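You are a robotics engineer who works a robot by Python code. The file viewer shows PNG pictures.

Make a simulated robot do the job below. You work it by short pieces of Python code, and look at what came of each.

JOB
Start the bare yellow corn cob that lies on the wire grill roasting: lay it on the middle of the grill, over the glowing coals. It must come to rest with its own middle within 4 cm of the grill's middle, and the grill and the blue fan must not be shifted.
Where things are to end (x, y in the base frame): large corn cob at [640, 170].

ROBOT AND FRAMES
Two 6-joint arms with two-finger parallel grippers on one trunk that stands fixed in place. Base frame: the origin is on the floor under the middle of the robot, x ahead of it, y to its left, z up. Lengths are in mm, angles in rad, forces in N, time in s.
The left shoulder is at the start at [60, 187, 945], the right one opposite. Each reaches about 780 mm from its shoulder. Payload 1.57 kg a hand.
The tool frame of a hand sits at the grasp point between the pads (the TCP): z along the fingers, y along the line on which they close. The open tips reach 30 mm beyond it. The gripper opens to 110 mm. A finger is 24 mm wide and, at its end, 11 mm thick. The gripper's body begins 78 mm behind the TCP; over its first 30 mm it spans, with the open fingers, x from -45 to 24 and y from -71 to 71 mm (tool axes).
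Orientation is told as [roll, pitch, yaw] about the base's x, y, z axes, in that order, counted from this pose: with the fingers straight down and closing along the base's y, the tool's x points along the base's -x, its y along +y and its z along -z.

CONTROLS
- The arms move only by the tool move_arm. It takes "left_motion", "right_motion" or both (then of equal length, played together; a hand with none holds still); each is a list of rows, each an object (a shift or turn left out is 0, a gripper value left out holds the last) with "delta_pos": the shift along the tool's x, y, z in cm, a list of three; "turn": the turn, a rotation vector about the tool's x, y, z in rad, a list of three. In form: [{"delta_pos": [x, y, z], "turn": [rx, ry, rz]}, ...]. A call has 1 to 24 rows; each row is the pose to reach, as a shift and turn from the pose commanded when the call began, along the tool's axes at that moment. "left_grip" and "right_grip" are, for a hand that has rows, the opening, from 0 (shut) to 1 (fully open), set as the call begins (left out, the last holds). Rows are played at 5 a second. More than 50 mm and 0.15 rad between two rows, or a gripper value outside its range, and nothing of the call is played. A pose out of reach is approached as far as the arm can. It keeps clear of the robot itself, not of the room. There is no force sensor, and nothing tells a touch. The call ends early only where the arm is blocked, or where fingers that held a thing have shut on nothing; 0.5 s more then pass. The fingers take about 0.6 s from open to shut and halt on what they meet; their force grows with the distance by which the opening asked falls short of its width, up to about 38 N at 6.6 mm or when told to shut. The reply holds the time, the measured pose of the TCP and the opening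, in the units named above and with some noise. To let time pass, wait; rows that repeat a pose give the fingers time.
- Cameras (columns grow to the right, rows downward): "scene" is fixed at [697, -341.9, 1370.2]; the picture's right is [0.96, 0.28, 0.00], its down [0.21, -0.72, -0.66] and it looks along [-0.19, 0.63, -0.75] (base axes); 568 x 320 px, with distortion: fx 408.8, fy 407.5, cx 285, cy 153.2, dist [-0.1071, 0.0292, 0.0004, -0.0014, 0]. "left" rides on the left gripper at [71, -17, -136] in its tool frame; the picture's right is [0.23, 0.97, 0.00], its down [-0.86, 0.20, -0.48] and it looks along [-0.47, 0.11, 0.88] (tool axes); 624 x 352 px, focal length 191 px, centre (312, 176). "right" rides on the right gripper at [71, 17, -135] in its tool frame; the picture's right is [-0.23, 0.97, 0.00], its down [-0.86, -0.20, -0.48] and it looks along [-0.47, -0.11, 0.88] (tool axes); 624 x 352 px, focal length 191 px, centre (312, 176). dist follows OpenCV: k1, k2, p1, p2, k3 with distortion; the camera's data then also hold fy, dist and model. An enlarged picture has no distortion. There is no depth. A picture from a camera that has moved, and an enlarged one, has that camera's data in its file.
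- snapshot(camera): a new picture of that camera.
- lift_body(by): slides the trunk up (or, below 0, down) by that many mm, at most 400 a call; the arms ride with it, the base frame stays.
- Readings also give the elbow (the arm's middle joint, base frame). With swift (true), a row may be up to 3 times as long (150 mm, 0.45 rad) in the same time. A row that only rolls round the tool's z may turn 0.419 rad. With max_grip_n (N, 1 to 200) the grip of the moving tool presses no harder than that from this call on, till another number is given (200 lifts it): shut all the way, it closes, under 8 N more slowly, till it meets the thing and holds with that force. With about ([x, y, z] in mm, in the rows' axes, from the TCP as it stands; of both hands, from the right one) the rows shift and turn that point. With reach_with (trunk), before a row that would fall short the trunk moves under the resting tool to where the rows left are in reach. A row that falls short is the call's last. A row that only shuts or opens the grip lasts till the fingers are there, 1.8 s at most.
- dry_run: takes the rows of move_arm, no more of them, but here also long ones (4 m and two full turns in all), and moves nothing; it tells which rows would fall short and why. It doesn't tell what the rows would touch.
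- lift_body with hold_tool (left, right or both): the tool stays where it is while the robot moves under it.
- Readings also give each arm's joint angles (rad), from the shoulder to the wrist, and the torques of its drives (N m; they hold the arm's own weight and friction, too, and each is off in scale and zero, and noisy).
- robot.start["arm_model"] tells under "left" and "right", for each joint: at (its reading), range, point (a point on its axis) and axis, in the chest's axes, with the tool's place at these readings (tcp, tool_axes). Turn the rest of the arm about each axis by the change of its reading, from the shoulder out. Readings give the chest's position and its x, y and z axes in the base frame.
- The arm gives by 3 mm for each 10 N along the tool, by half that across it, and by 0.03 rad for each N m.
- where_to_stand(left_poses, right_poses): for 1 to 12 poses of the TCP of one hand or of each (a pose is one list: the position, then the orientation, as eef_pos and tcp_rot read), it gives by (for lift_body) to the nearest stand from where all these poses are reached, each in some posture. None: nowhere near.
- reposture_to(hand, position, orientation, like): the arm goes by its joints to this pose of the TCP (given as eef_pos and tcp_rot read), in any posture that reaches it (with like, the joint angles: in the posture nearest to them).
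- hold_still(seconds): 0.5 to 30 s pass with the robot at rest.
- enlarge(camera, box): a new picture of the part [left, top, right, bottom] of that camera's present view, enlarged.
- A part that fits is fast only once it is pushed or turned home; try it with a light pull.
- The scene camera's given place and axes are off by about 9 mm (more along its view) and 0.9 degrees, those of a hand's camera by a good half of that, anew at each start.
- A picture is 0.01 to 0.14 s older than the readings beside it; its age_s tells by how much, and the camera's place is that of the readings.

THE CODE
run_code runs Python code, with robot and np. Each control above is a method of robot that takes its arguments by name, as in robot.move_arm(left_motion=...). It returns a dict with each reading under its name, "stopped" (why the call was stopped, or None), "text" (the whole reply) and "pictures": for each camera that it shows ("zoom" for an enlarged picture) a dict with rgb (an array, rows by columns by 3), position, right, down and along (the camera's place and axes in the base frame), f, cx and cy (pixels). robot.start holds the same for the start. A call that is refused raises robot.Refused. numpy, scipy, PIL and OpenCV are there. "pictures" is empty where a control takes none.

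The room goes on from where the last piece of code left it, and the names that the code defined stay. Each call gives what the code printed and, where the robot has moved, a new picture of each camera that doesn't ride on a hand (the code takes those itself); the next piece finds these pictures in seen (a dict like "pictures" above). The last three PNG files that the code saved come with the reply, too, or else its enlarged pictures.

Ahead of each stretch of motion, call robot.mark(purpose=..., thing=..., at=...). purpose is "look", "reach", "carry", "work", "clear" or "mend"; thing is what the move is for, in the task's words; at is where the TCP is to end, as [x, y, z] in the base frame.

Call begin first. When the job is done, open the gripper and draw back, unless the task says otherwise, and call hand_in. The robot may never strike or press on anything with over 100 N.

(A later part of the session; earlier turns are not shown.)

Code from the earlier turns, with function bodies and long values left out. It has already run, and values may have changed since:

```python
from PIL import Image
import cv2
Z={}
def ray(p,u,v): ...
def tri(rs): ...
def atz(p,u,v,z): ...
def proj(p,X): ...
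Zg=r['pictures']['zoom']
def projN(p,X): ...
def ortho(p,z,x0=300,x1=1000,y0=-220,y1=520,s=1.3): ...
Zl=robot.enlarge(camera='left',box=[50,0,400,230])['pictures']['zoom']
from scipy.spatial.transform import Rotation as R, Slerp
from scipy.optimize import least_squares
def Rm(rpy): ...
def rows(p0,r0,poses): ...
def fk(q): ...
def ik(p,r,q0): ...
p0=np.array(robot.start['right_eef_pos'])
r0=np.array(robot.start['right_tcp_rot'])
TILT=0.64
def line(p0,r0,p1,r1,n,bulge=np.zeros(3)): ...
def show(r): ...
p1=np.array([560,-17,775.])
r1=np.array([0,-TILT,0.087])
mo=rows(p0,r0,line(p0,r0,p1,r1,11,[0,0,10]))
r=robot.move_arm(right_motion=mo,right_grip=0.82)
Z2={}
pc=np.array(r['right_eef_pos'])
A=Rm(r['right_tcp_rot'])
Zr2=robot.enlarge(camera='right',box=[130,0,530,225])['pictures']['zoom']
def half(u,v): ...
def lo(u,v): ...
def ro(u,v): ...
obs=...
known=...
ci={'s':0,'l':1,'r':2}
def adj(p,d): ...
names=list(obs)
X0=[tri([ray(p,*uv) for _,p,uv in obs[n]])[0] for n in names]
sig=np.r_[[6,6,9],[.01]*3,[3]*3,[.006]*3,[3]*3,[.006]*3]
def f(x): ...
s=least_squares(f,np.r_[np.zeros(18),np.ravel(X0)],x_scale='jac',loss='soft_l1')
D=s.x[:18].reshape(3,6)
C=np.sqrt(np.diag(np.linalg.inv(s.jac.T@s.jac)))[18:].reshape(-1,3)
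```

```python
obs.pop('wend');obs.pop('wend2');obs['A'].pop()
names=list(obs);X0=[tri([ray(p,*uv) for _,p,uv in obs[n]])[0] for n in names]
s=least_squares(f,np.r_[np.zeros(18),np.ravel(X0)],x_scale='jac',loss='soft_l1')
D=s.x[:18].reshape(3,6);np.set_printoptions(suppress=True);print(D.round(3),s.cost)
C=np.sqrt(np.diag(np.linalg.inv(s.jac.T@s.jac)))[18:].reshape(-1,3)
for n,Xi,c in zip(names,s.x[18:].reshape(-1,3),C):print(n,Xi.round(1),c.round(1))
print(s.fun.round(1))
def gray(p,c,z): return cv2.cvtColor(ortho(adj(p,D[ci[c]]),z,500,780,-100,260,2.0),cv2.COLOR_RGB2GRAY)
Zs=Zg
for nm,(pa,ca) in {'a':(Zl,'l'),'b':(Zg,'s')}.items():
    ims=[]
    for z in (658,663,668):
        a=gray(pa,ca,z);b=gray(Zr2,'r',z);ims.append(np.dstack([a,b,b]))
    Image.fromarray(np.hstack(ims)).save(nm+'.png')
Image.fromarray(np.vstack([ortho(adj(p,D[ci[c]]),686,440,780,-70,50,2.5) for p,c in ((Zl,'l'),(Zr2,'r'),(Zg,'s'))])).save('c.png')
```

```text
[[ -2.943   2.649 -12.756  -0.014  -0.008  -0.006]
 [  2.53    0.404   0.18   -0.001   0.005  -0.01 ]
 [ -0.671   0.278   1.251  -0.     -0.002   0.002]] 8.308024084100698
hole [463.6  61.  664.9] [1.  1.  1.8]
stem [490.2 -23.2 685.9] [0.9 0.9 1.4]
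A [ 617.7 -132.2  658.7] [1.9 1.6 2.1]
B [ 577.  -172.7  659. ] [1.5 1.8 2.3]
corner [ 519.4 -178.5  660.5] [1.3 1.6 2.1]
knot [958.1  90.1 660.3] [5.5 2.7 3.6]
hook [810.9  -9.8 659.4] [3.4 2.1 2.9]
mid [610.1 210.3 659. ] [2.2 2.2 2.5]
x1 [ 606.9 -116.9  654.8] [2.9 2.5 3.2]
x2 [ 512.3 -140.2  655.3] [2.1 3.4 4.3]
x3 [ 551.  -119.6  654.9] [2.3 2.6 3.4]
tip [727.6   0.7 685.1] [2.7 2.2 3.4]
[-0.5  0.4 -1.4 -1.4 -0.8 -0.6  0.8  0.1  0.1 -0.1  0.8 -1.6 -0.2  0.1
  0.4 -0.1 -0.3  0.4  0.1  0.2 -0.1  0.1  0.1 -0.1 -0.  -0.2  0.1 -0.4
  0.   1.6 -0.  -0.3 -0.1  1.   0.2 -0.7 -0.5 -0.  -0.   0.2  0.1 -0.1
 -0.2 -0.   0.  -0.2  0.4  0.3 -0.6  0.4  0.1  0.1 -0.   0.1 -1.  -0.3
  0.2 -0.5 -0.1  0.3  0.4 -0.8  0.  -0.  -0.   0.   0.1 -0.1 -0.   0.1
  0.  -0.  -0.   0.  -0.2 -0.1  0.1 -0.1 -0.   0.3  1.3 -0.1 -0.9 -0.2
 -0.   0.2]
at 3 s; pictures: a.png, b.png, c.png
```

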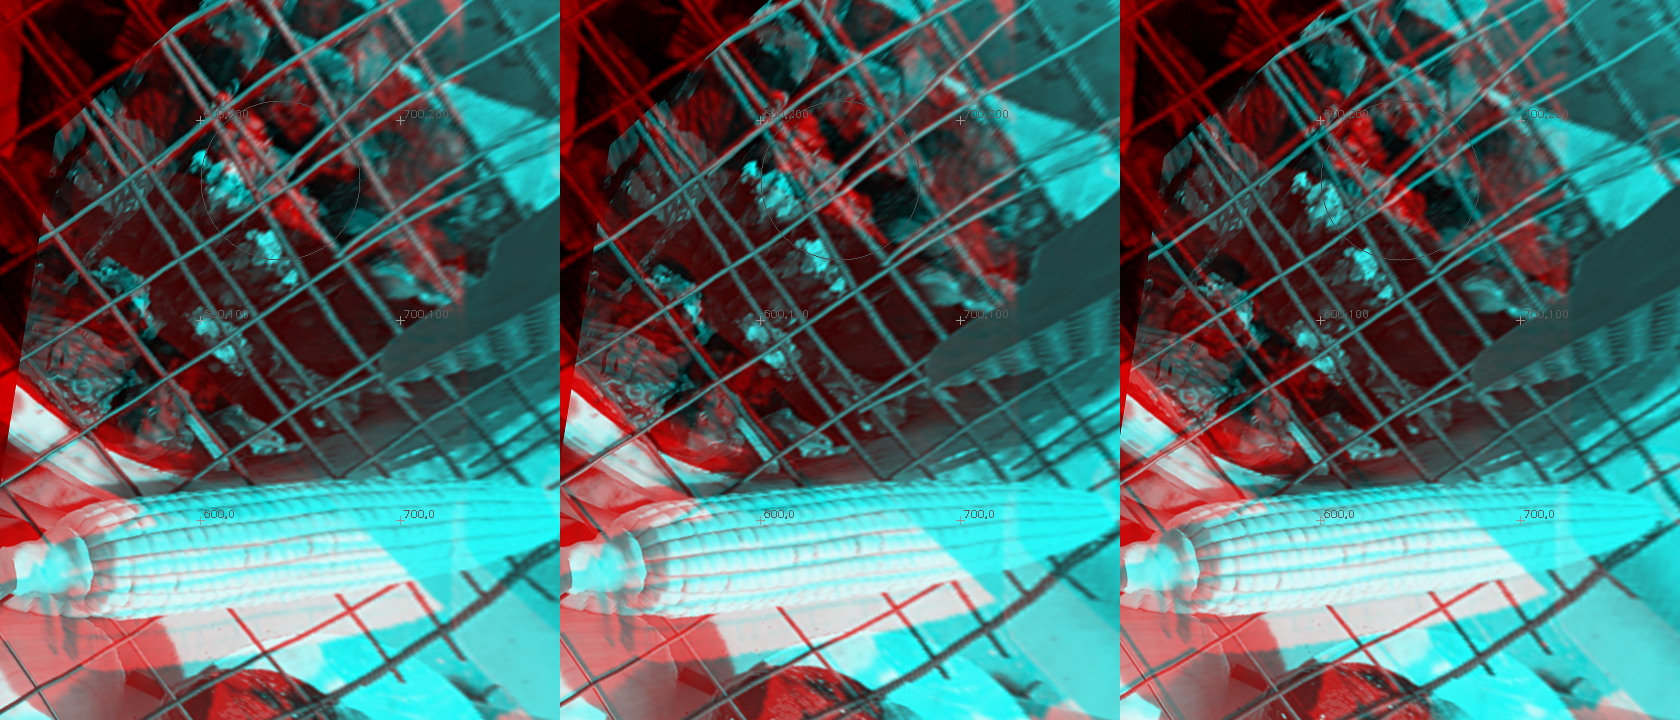

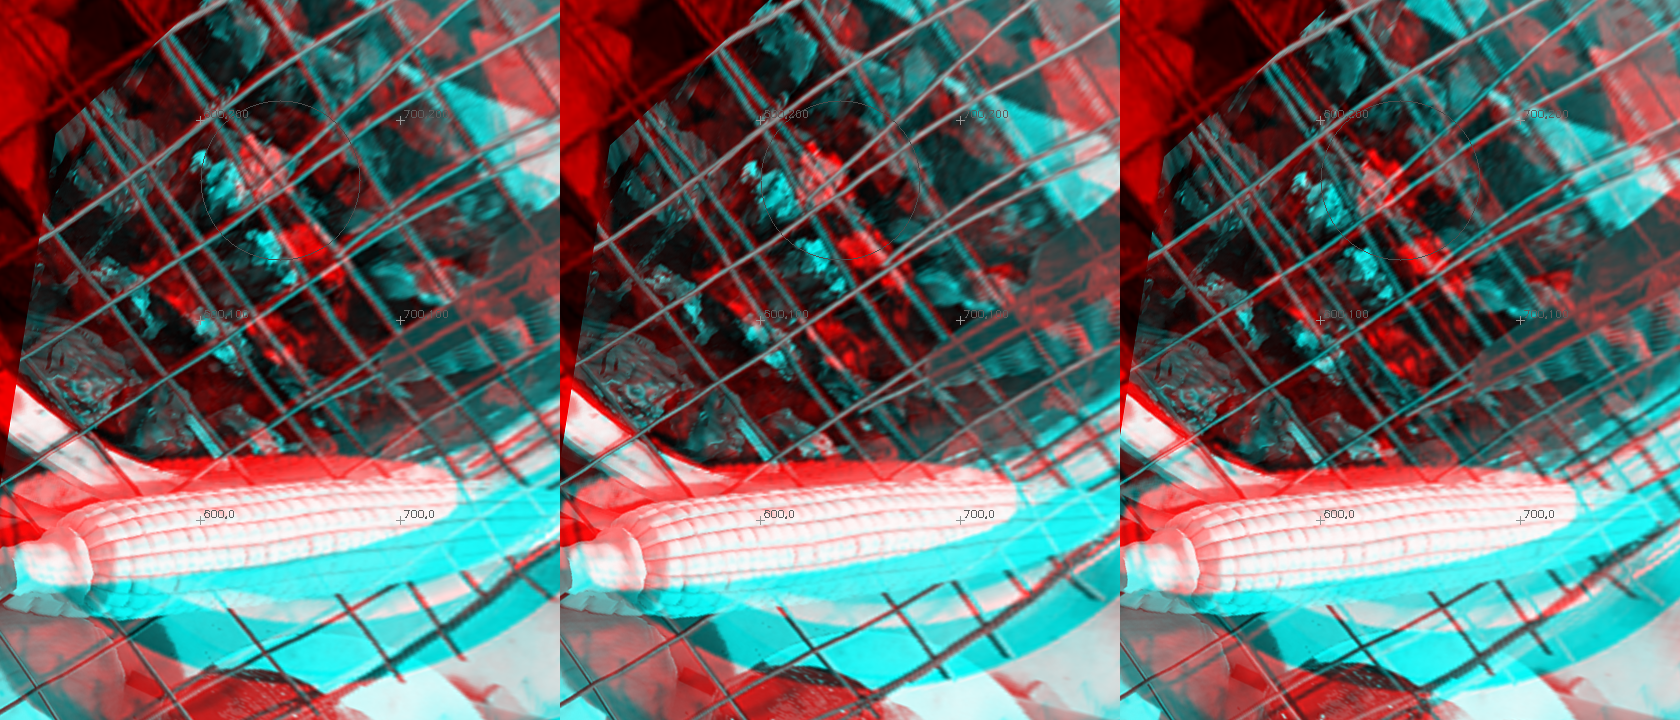

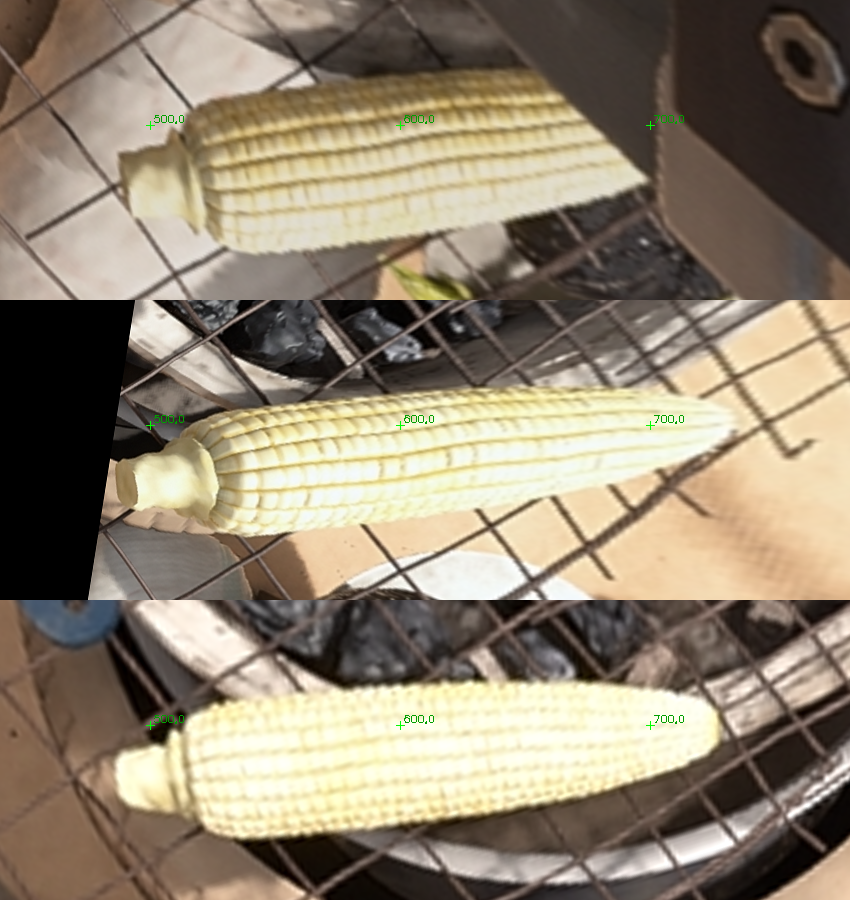

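```python
p2=np.array([598,-12.3,700.]);r2=np.array([0,-TILT,0.098])
r=robot.move_arm(right_motion=rows(p1,r1,line(p1,r1,p2,r2,7)));show(r)
if r['stopped'] is None and np.linalg.norm(np.array(r['right_eef_pos'])-p2)<4:
    r=robot.move_arm(right_motion=[{'delta_pos':[0,0,0]}],right_grip=0,max_grip_n=24);show(r)
def pics(boxes):
    out={}
    for c,b in boxes:
        p=robot.enlarge(camera=c,box=b)['pictures']['zoom']; out[c]=p
        Image.fromarray(p['rgb']).resize((p['rgb'].shape[1]*2,p['rgb'].shape[0]*2),Image.LANCZOS).save('z'+c+'.png')
    return out
Z3=pics([('scene',[170,140,390,300]),('left',[60,40,260,200]),('right',[130,0,530,260])])
```

```text
{'stopped': None, 'clock': 5.1, 'right_eef_pos': [599.8, -14.5, 699.9], 'right_tcp_rot': [-0.003, -0.635, 0.097], 'right_opening': 90.1, 'right_joint angles': [-0.384, 0.956, 0.0, 1.567, -1.571, 0.173, 1.805], 'right_joint torques': [0.96, -12.44, -0.73, -4.62, -0.12, 0.11, -0.03], 'left_eef_pos': [464.2, 288.7, 930.1], 'chest position': [2.0, 0.6, 943.6]}
{'stopped': None, 'clock': 7.2, 'right_eef_pos': [599.6, -13.5, 701.0], 'right_tcp_rot': [-0.007, -0.639, 0.106], 'right_opening': 46.1, 'right_joint angles': [-0.384, 0.956, 0.0, 1.571, -1.597, 0.171, 1.824], 'right_joint torques': [0.63, -11.22, -0.69, -4.12, 0.03, 0.06, -0.02], 'left_eef_pos': [464.1, 288.7, 930.0], 'chest position': [1.6, 0.6, 943.7]}
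at 7 s; pictures: scene, zscene.png, zleft.png, zright.png
```

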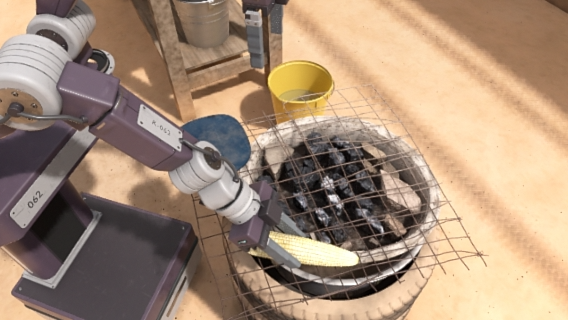

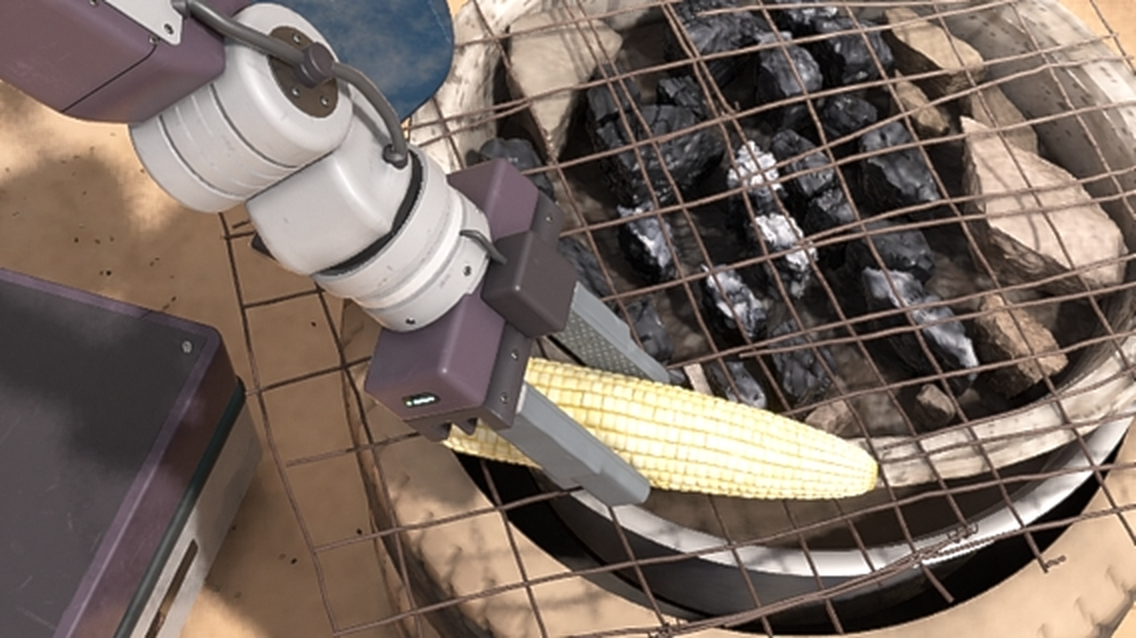

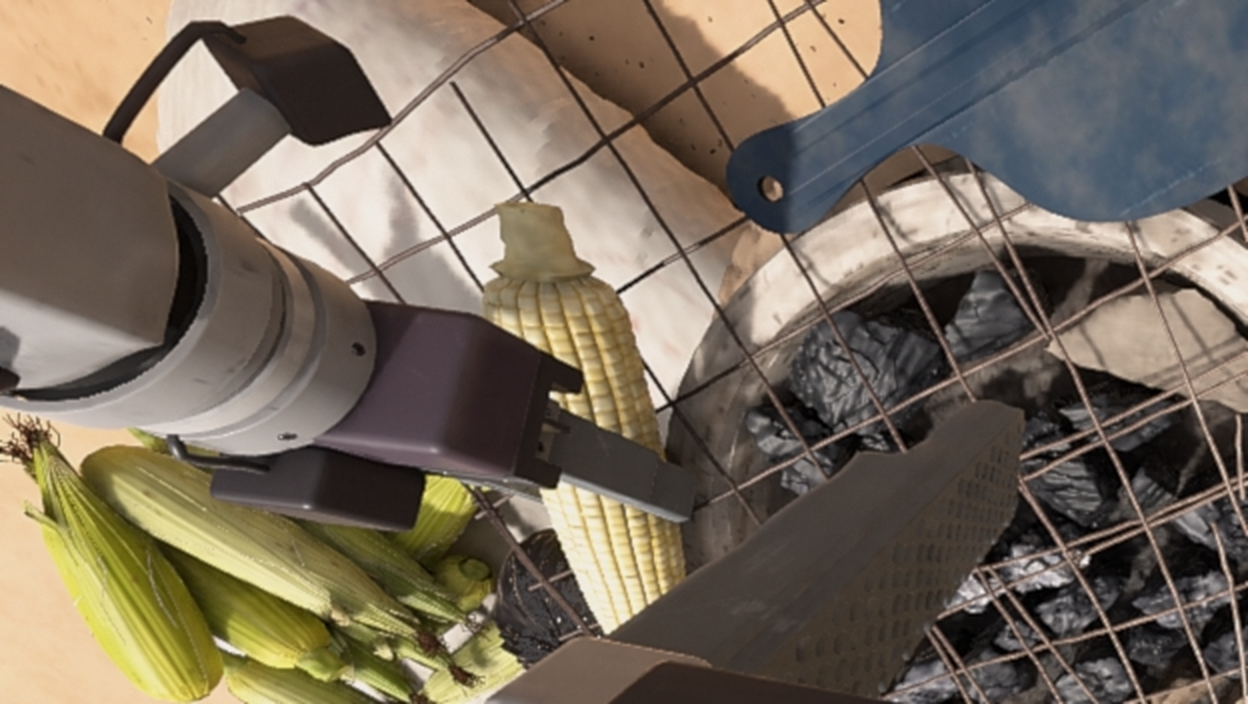

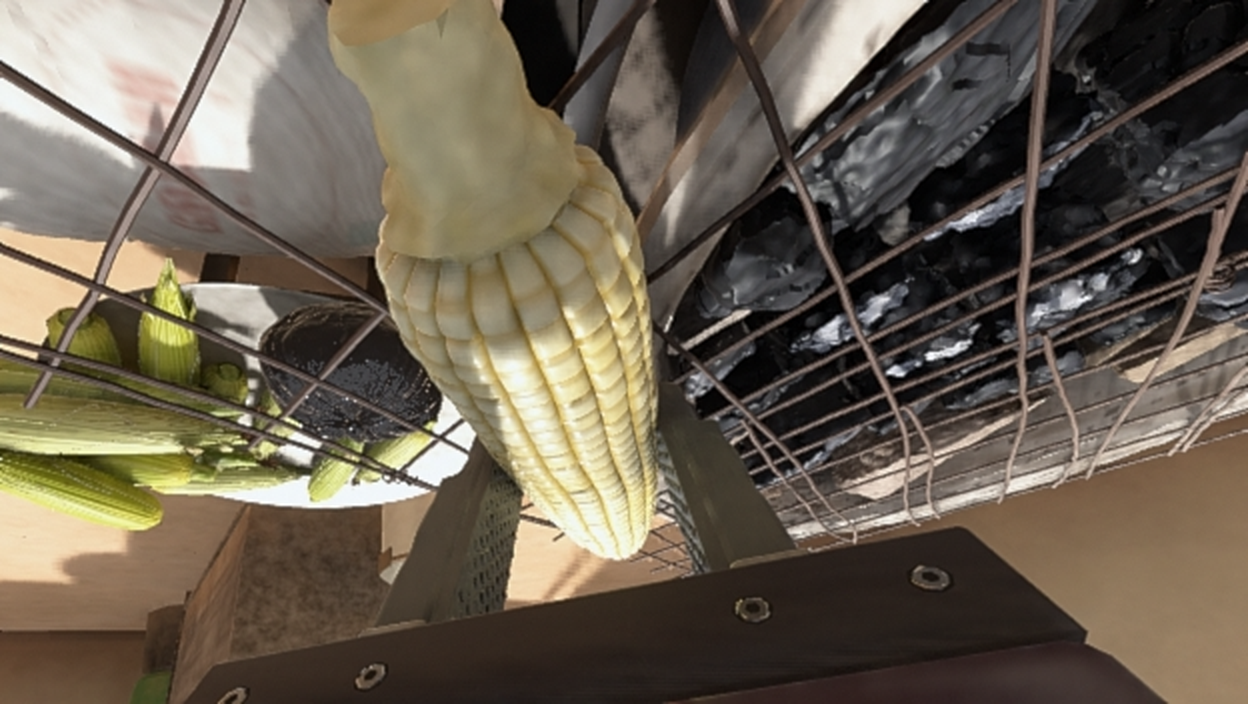

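```python
yaw=0.53
p3=np.array([638-10*np.cos(yaw),174-10*np.sin(yaw),714.]);r3=np.array([0,-TILT,yaw])
B=[p2,p2+[0,0,55],p2+[0,0,75],p3+[0,0,55],p3+[0,0,35],p3]
from math import comb
poses=[];n=16
for i in range(1,n+1):
    u=i/n;t=0.5*u+0.5*(1-np.cos(np.pi*u))/2
    w=[comb(5,k)*t**k*(1-t)**(5-k) for k in range(6)];sx=sum(w[3:])
    poses.append((sum(a*b for a,b in zip(w,B)),r2*(1-sx)+r3*sx))
print(np.array([p for p,_ in poses]).round())
mo=rows(p2,r2,poses)
d=robot.dry_run(right_motion=mo)['text'];print(d)
if 'every row is in reach' in d:
    robot.mark(purpose='carry',thing='bare yellow corn cob',at=[float(p3[0]),float(p3[1]),700])
    r=robot.move_arm(right_motion=mo);show(r)
    Z4=pics([('scene',[200,100,440,260]),('left',[140,40,380,220]),('right',[130,0,530,260])])
```

```text
[[598. -12. 709.]
 [598. -11. 720.]
 [599.  -9. 731.]
 [600.  -2. 741.]
 [602.  10. 750.]
 [605.  28. 757.]
 [609.  52. 761.]
 [614.  78. 762.]
 [618. 105. 760.]
 [622. 129. 756.]
 [626. 147. 750.]
 [628. 159. 743.]
 [629. 165. 735.]
 [629. 168. 727.]
 [629. 169. 720.]
 [629. 169. 714.]]
every row is in reach
{'stopped': None, 'clock': 10.9, 'right_eef_pos': [629.9, 168.1, 714.1], 'right_tcp_rot': [-0.002, -0.636, 0.528], 'right_opening': 45.9, 'right_joint angles': [-0.567, 1.304, 0.0, 0.709, -0.054, 0.492, 0.079], 'right_joint torques': [0.96, -17.34, -0.53, -7.17, -0.04, -1.23, -0.06], 'left_eef_pos': [464.4, 288.7, 929.6], 'chest position': [2.7, 0.9, 944.8]}
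at 11 s; pictures: scene, zscene.png, zleft.png, zright.png
```

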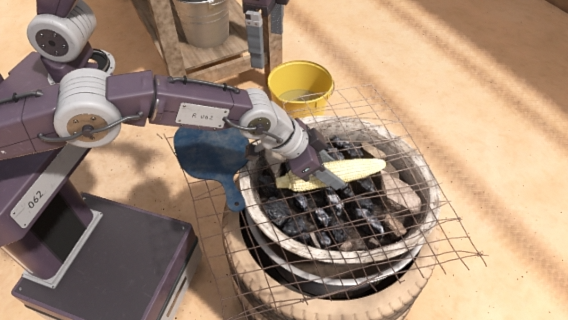

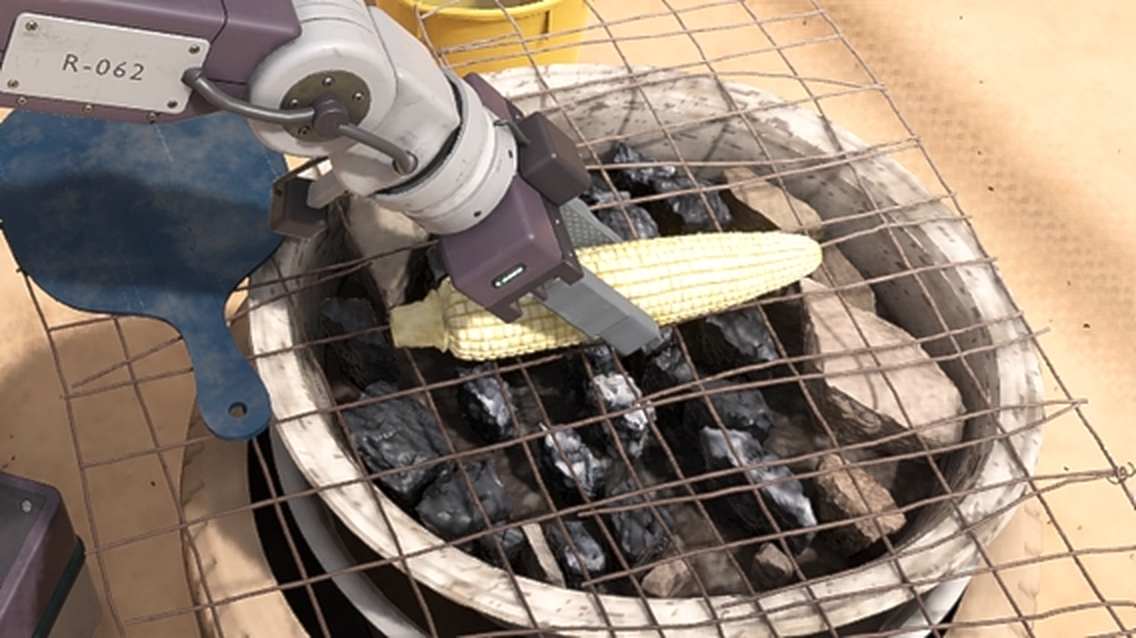

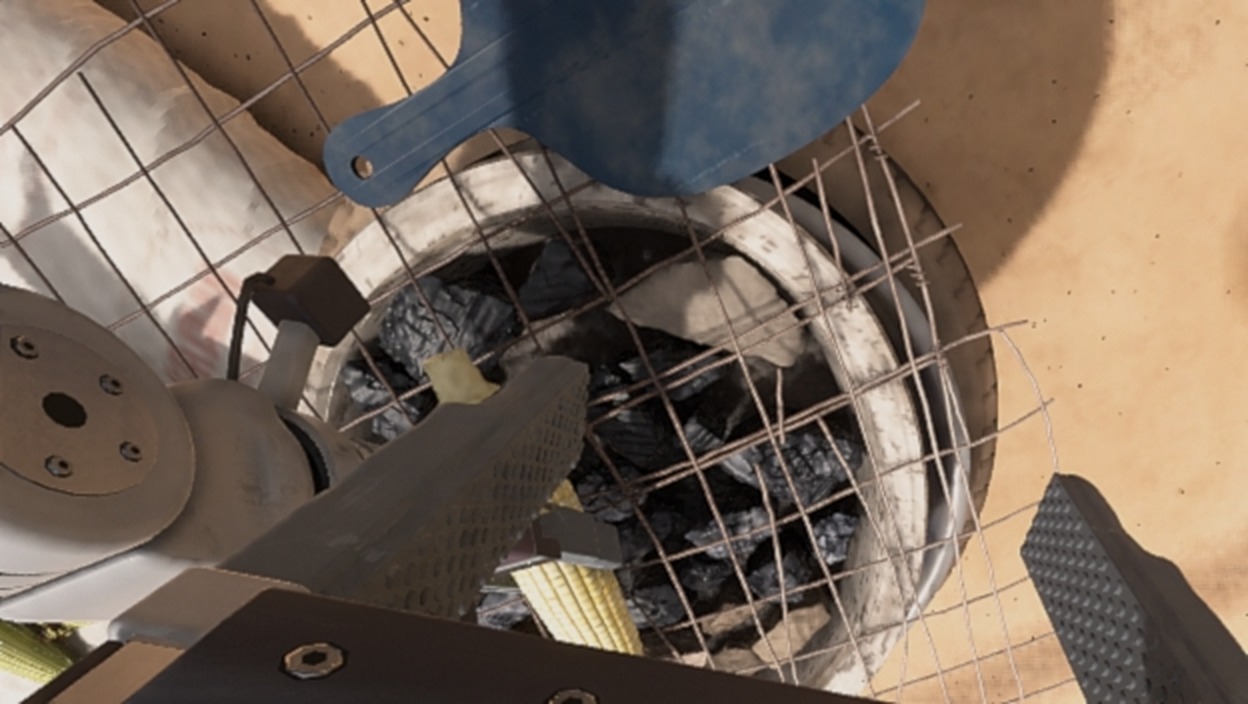

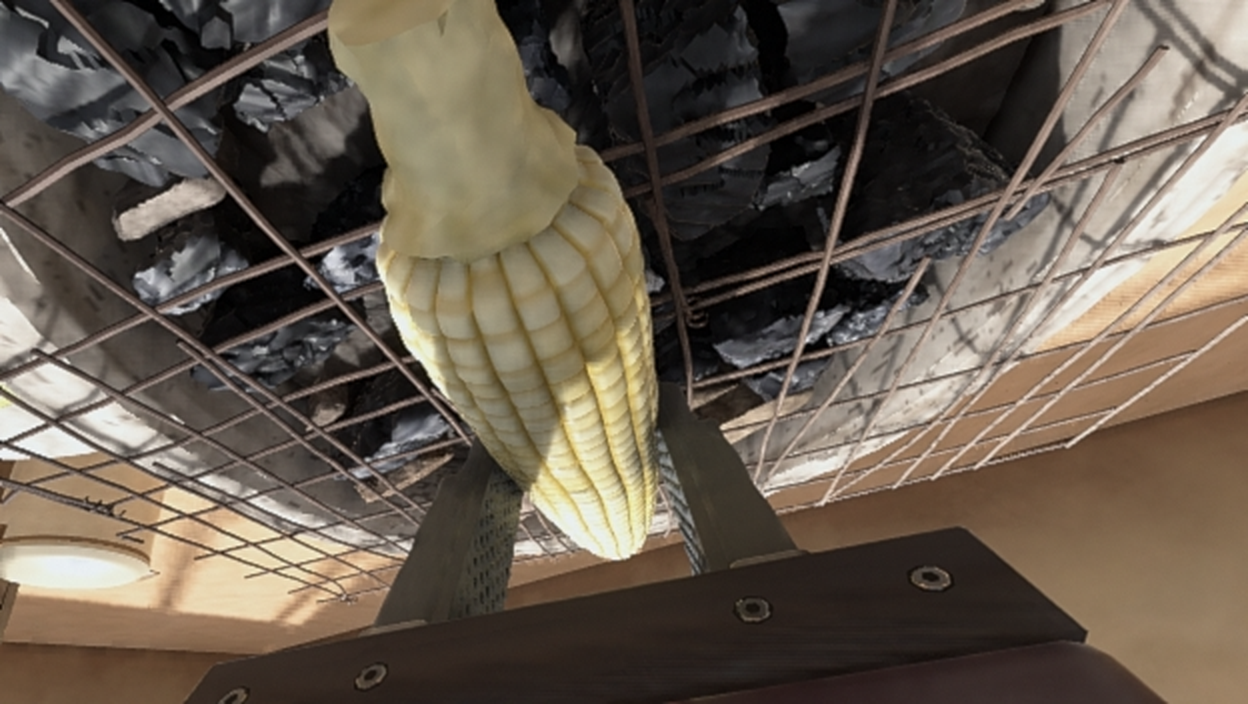

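```python
p4=p3.copy();p4[2]=699.7
r=robot.move_arm(right_motion=rows(p3,r3,line(p3,r3,p4,r3,4)));show(r)
p5=np.array([520,60,840.]);r5=np.array([0,-0.45,0.45])
if r['stopped'] is None:
    robot.mark(purpose='clear',thing='bare yellow corn cob',at=p5.tolist())
    r=robot.move_arm(right_motion=[{'delta_pos':[0,0,0]}],right_grip=0.8);show(r)
Z5=pics([('scene',[200,100,440,260]),('right',[130,0,530,260])])
```

```text
{'stopped': None, 'clock': 12.0, 'right_eef_pos': [630.1, 167.8, 702.0], 'right_tcp_rot': [0.001, -0.643, 0.53], 'right_opening': 45.9, 'right_joint angles': [-0.567, 1.326, 0.0, 0.71, -0.054, 0.461, 0.079], 'right_joint torques': [1.58, -13.91, -0.64, -5.01, -0.02, -0.12, -0.12], 'left_eef_pos': [463.9, 288.4, 929.6], 'chest position': [2.9, 0.9, 945.5]}
{'stopped': None, 'clock': 13.3, 'right_eef_pos': [629.8, 168.4, 700.2], 'right_tcp_rot': [-0.001, -0.643, 0.53], 'right_opening': 87.8, 'right_joint angles': [-0.567, 1.328, 0.0, 0.712, -0.056, 0.459, 0.082], 'right_joint torques': [0.32, -13.94, -0.59, -5.98, 0.04, -0.7, -0.01], 'left_eef_pos': [464.3, 288.4, 929.3], 'chest position': [3.2, 0.8, 945.4]}
at 13 s; pictures: scene, zscene.png, zright.png
```

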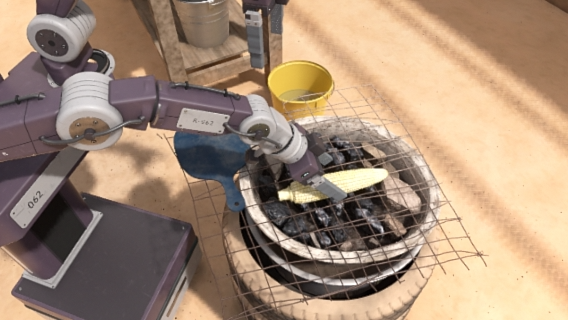

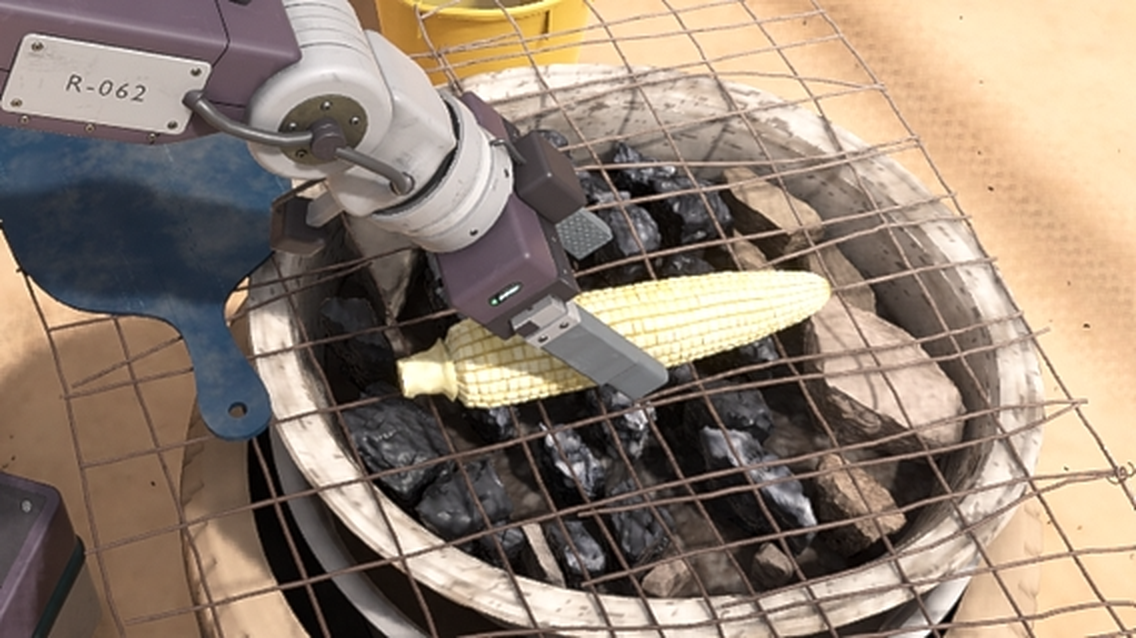

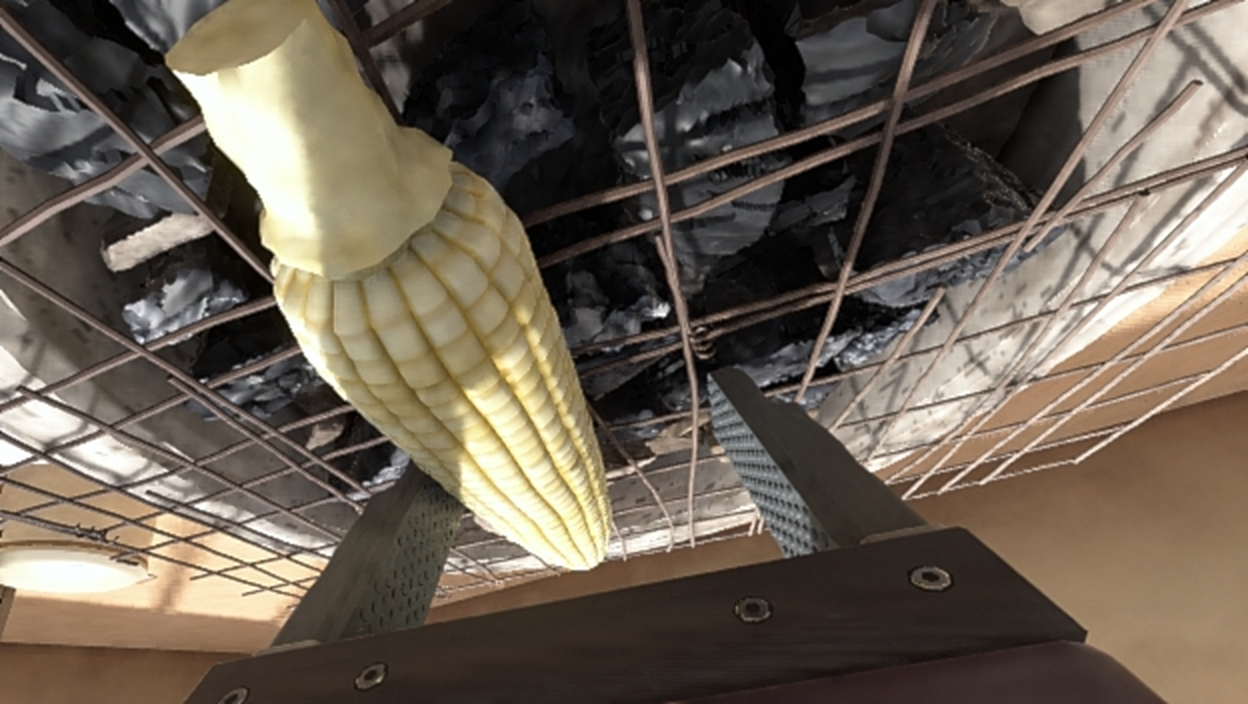

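```python
Z6=pics([('scene',[260,150,400,220]),('right',[130,0,530,260])])
Image.fromarray(np.hstack([ortho(adj(p,D[ci[c]]),686,510,790,60,260,2.5) for p,c in ((Z6['scene'],'s'),(Z6['right'],'r'))])).save('c.png')
print(np.abs(Z6['right']['rgb'].astype(int)-Z5['right']['rgb']).mean())
```

```text
3.819684222027972
at 13 s; pictures: zscene.png, zright.png, c.png
```

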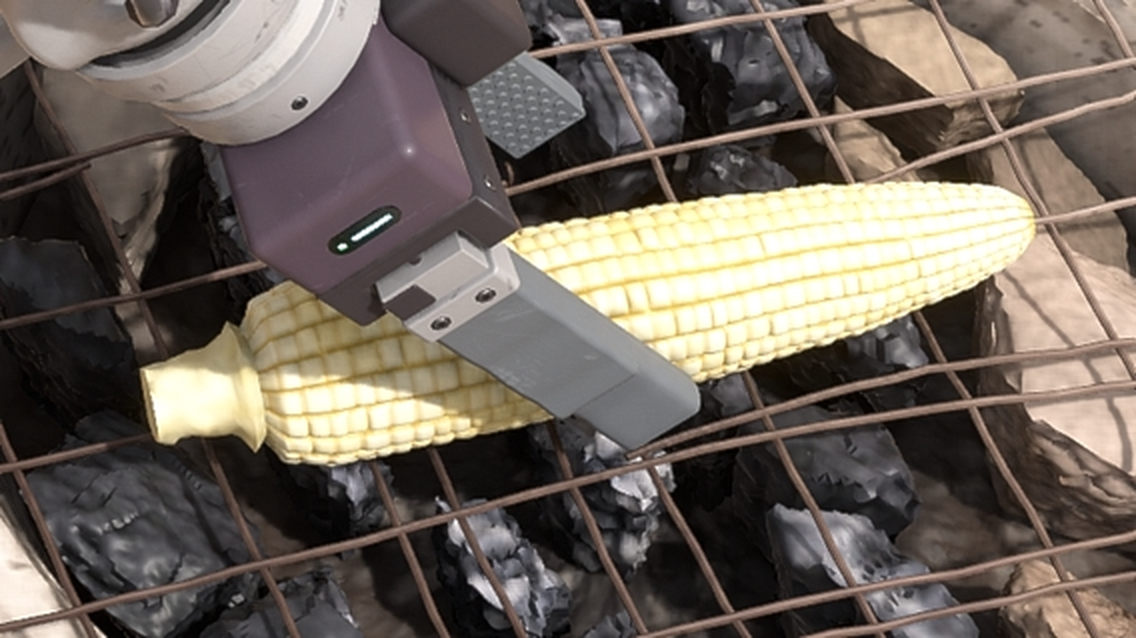

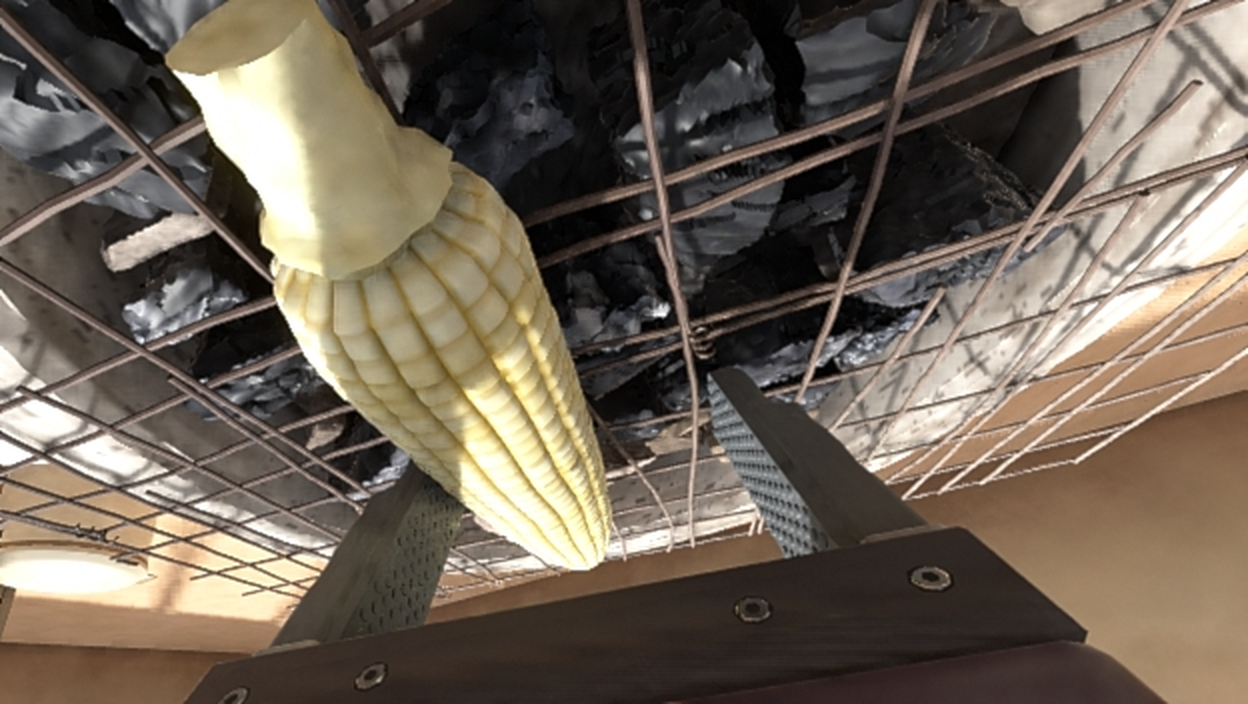

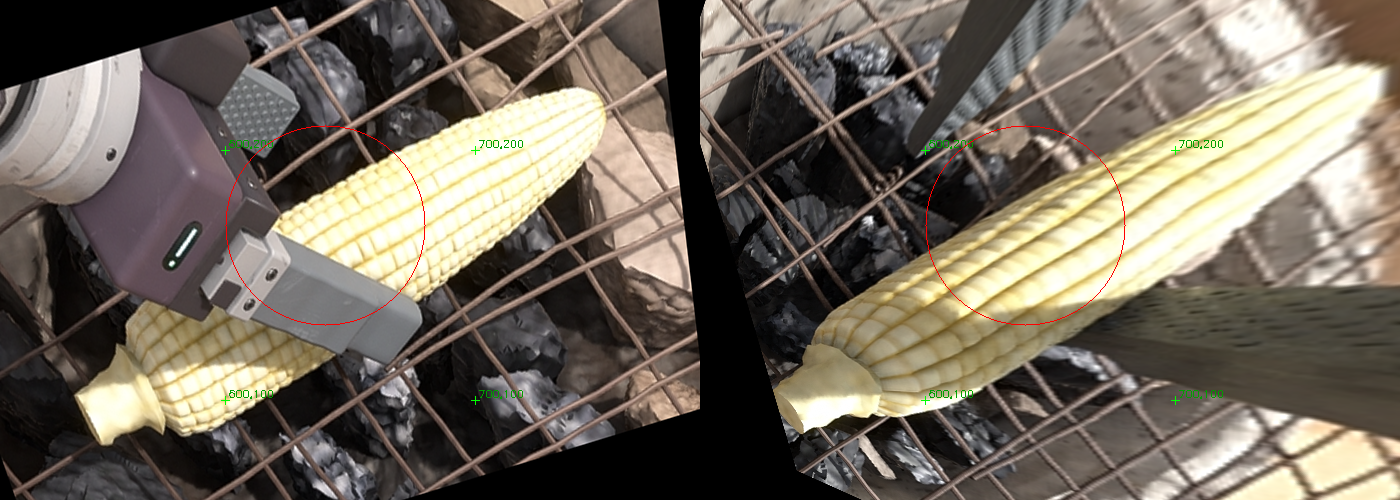

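```python
r=robot.move_arm(right_motion=[{'delta_pos':[0,0,0]}],right_grip=1.0);show(r)
Z7=pics([('scene',[260,150,400,220]),('right',[130,0,530,260])])
Image.fromarray(np.hstack([ortho(adj(p,D[ci[c]]),686,510,790,60,260,2.5) for p,c in ((Z7['scene'],'s'),(Z7['right'],'r'))])).save('c.png')
```

```text
{'stopped': None, 'clock': 14.1, 'right_eef_pos': [628.4, 169.7, 700.3], 'right_tcp_rot': [-0.001, -0.641, 0.53], 'right_opening': 110.2, 'right_joint angles': [-0.569, 1.328, 0.0, 0.716, -0.059, 0.457, 0.086], 'right_joint torques': [1.21, -14.66, -0.39, -6.16, 0.04, -0.64, -0.15], 'left_eef_pos': [464.3, 288.5, 929.3], 'chest position': [3.1, 0.9, 945.3]}
at 14 s; pictures: scene, zscene.png, zright.png, c.png
```

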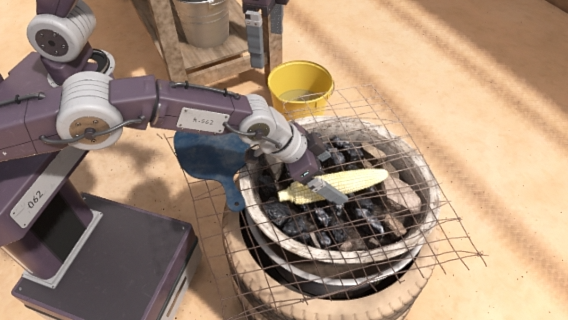

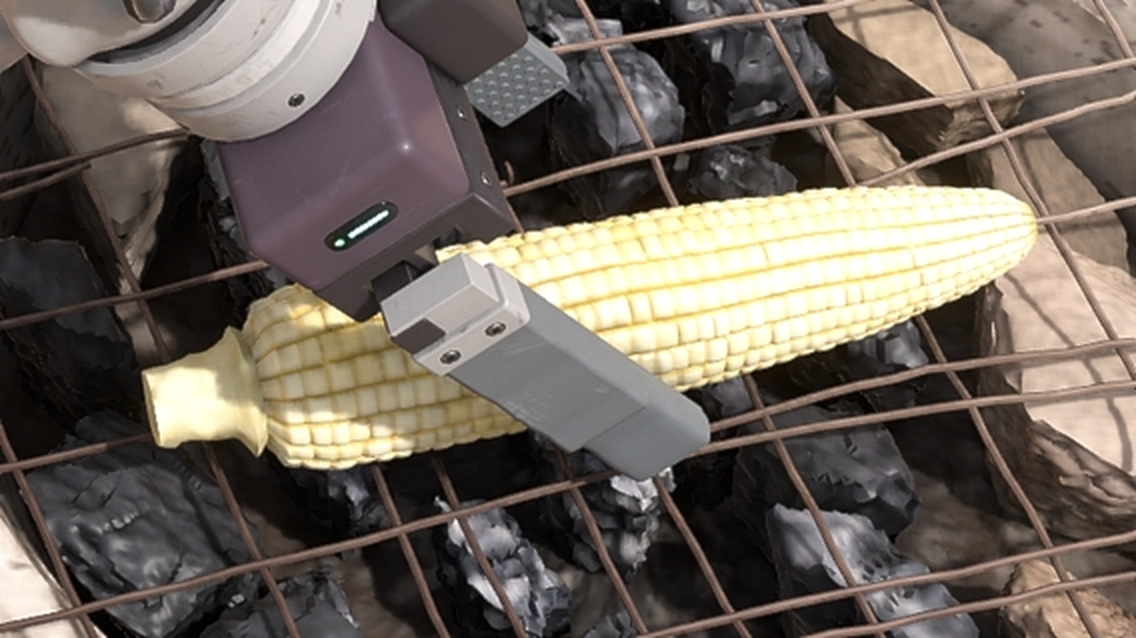

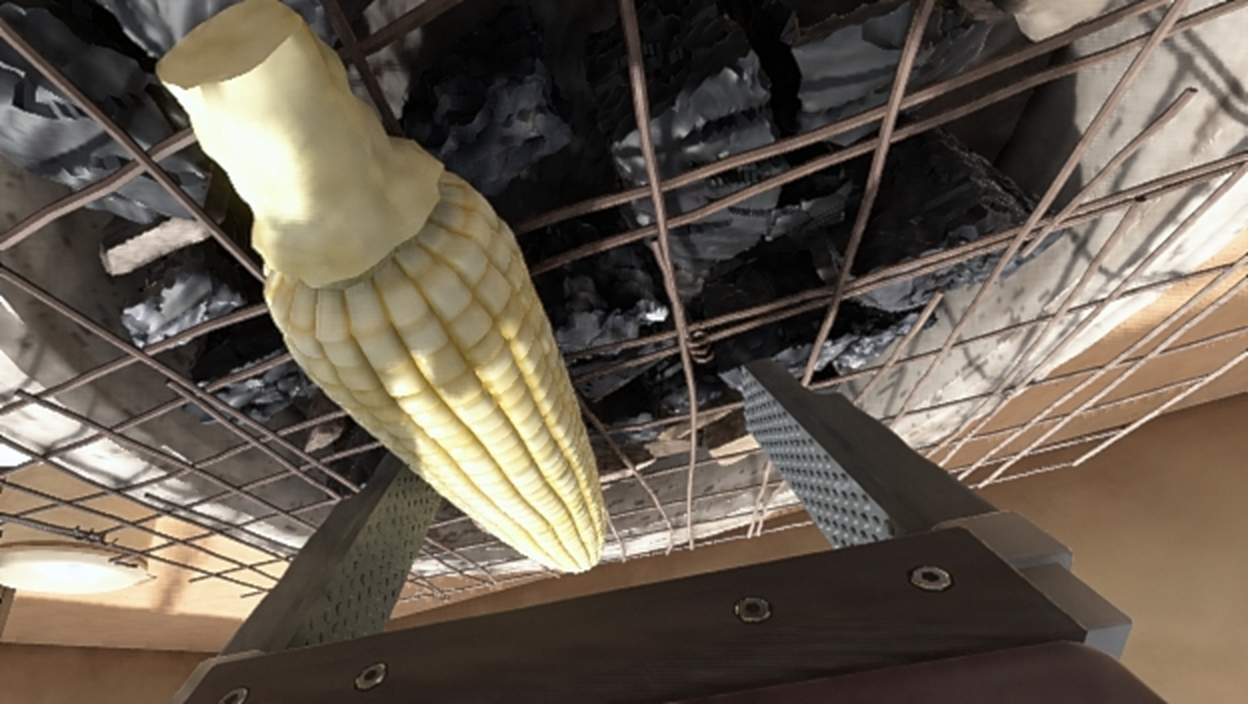

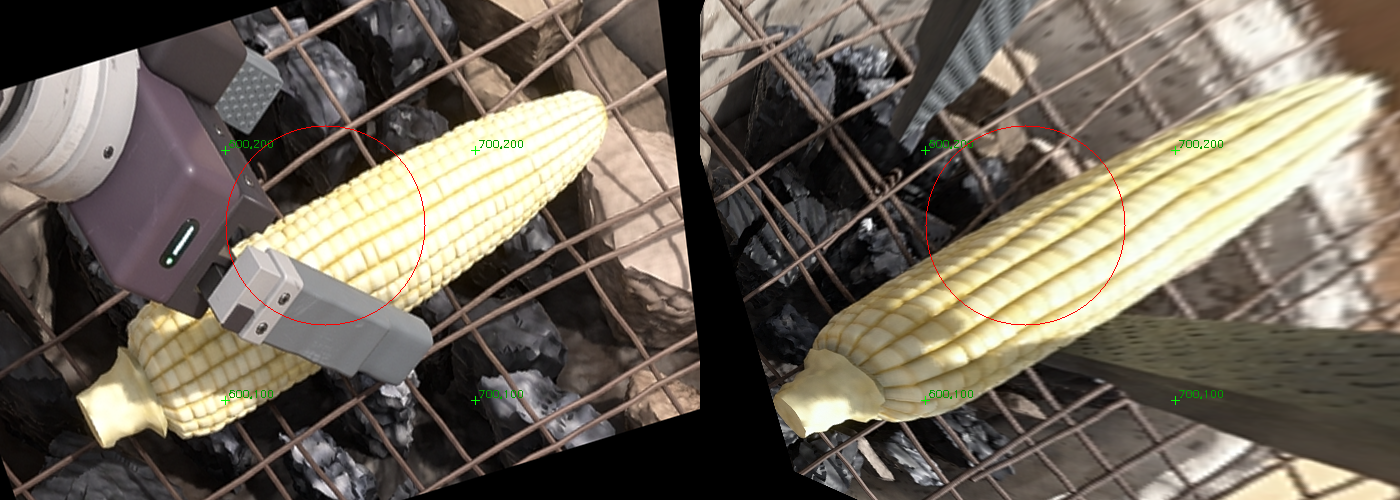

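```python
p5=np.array([495,45,860.]);r5=np.array([0,-0.35,0.45])
mo=rows(p4,r3,line(p4,r3,p5,r5,11,[0,5,12]))
d=robot.dry_run(right_motion=mo)['text'];print(d)
if 'every row is in reach' in d:
    robot.mark(purpose='clear',thing='bare yellow corn cob',at=p5.tolist())
    r=robot.move_arm(right_motion=mo);show(r)
Ze=robot.enlarge(camera='scene',box=[170,70,510,320])['pictures']['zoom']
Image.fromarray(Ze['rgb']).resize((1136,640),Image.LANCZOS).save('a.png')
a=cv2.cvtColor(Zg['rgb'],cv2.COLOR_RGB2GRAY);b=cv2.cvtColor(Ze['rgb'],cv2.COLOR_RGB2GRAY)
Image.fromarray(np.dstack([a,b,b])).resize((1136,640),Image.LANCZOS).save('b.png')
Zf=robot.enlarge(camera='scene',box=[260,150,400,220])['pictures']['zoom']
Image.fromarray(ortho(adj(Zf,D[0]),686,510,790,60,260,2.5)).save('c.png')
```

```text
every row is in reach
{'stopped': None, 'clock': 16.6, 'right_eef_pos': [495.9, 42.3, 863.3], 'right_tcp_rot': [0.002, -0.353, 0.452], 'right_opening': 110.2, 'right_joint angles': [-0.494, 0.51, 0.0, 1.546, -0.019, 0.731, 0.054], 'right_joint torques': [1.17, -9.49, -0.52, -5.37, 0.02, -0.39, -0.06], 'left_eef_pos': [464.4, 288.3, 929.3], 'chest position': [2.8, 0.6, 945.3]}
at 17 s; pictures: scene, a.png, b.png, c.png
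```

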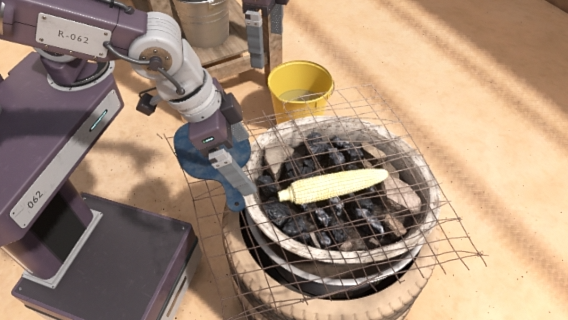

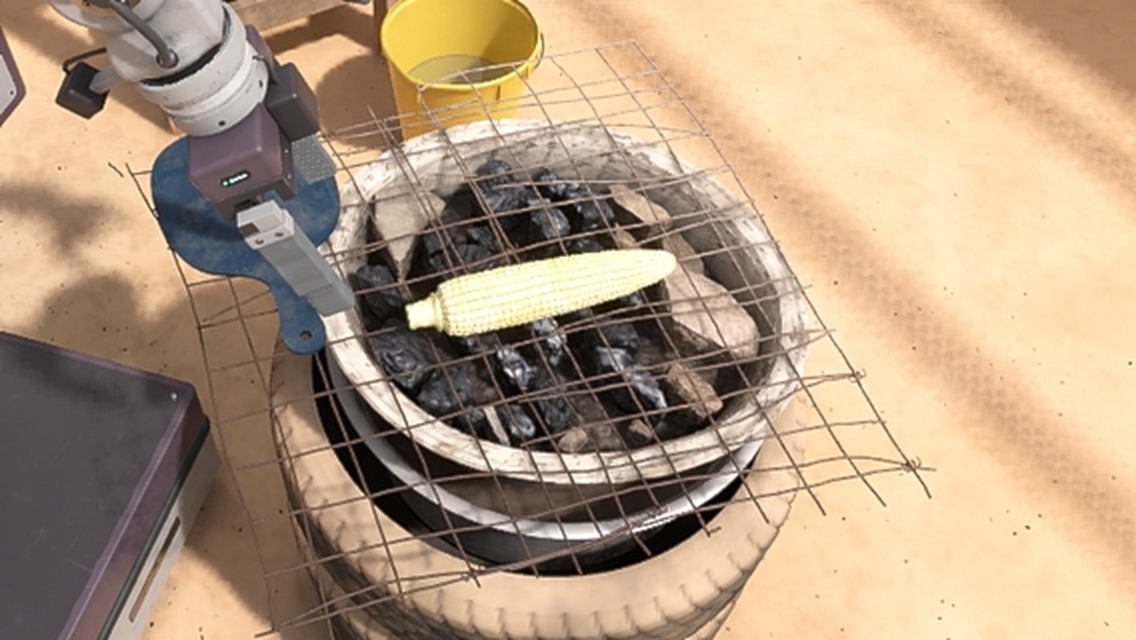

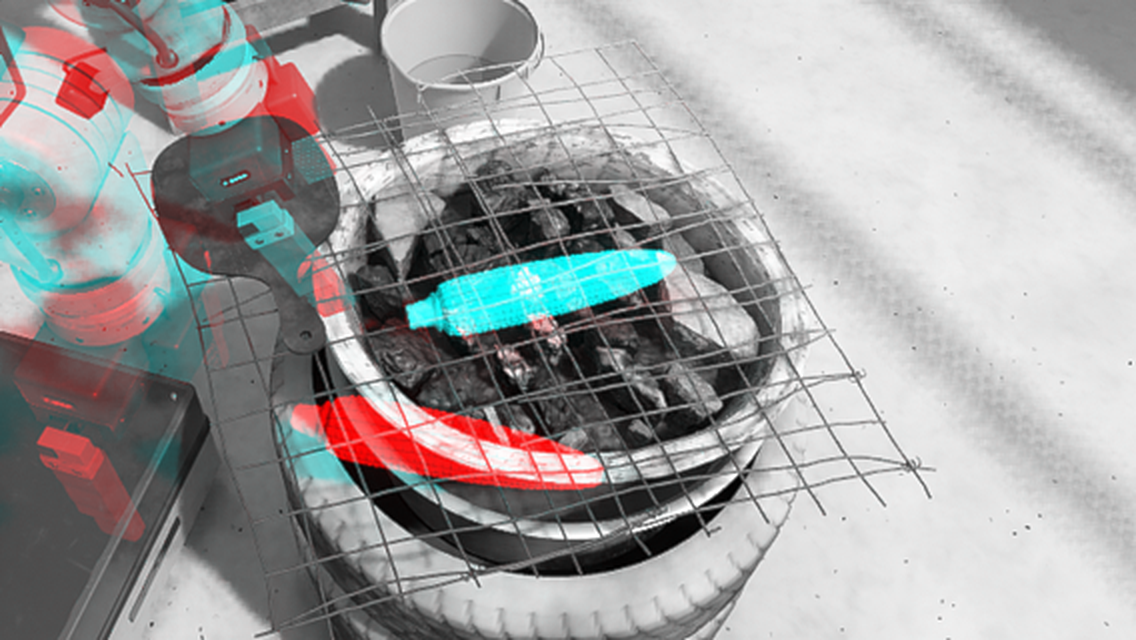

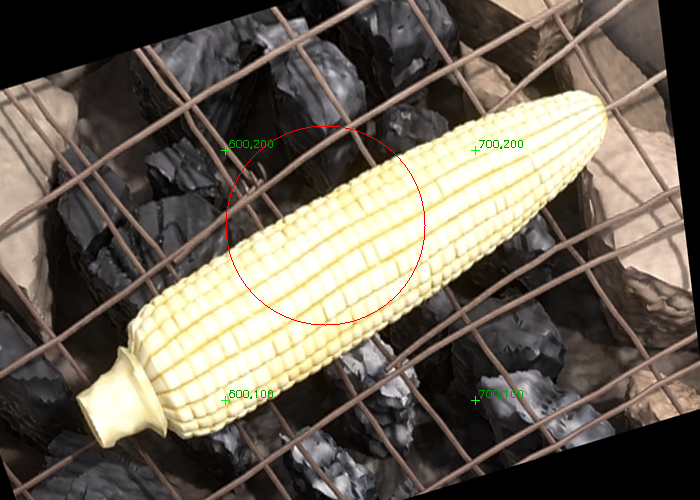

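Request:
hand_in()

```text
Handed in.
```

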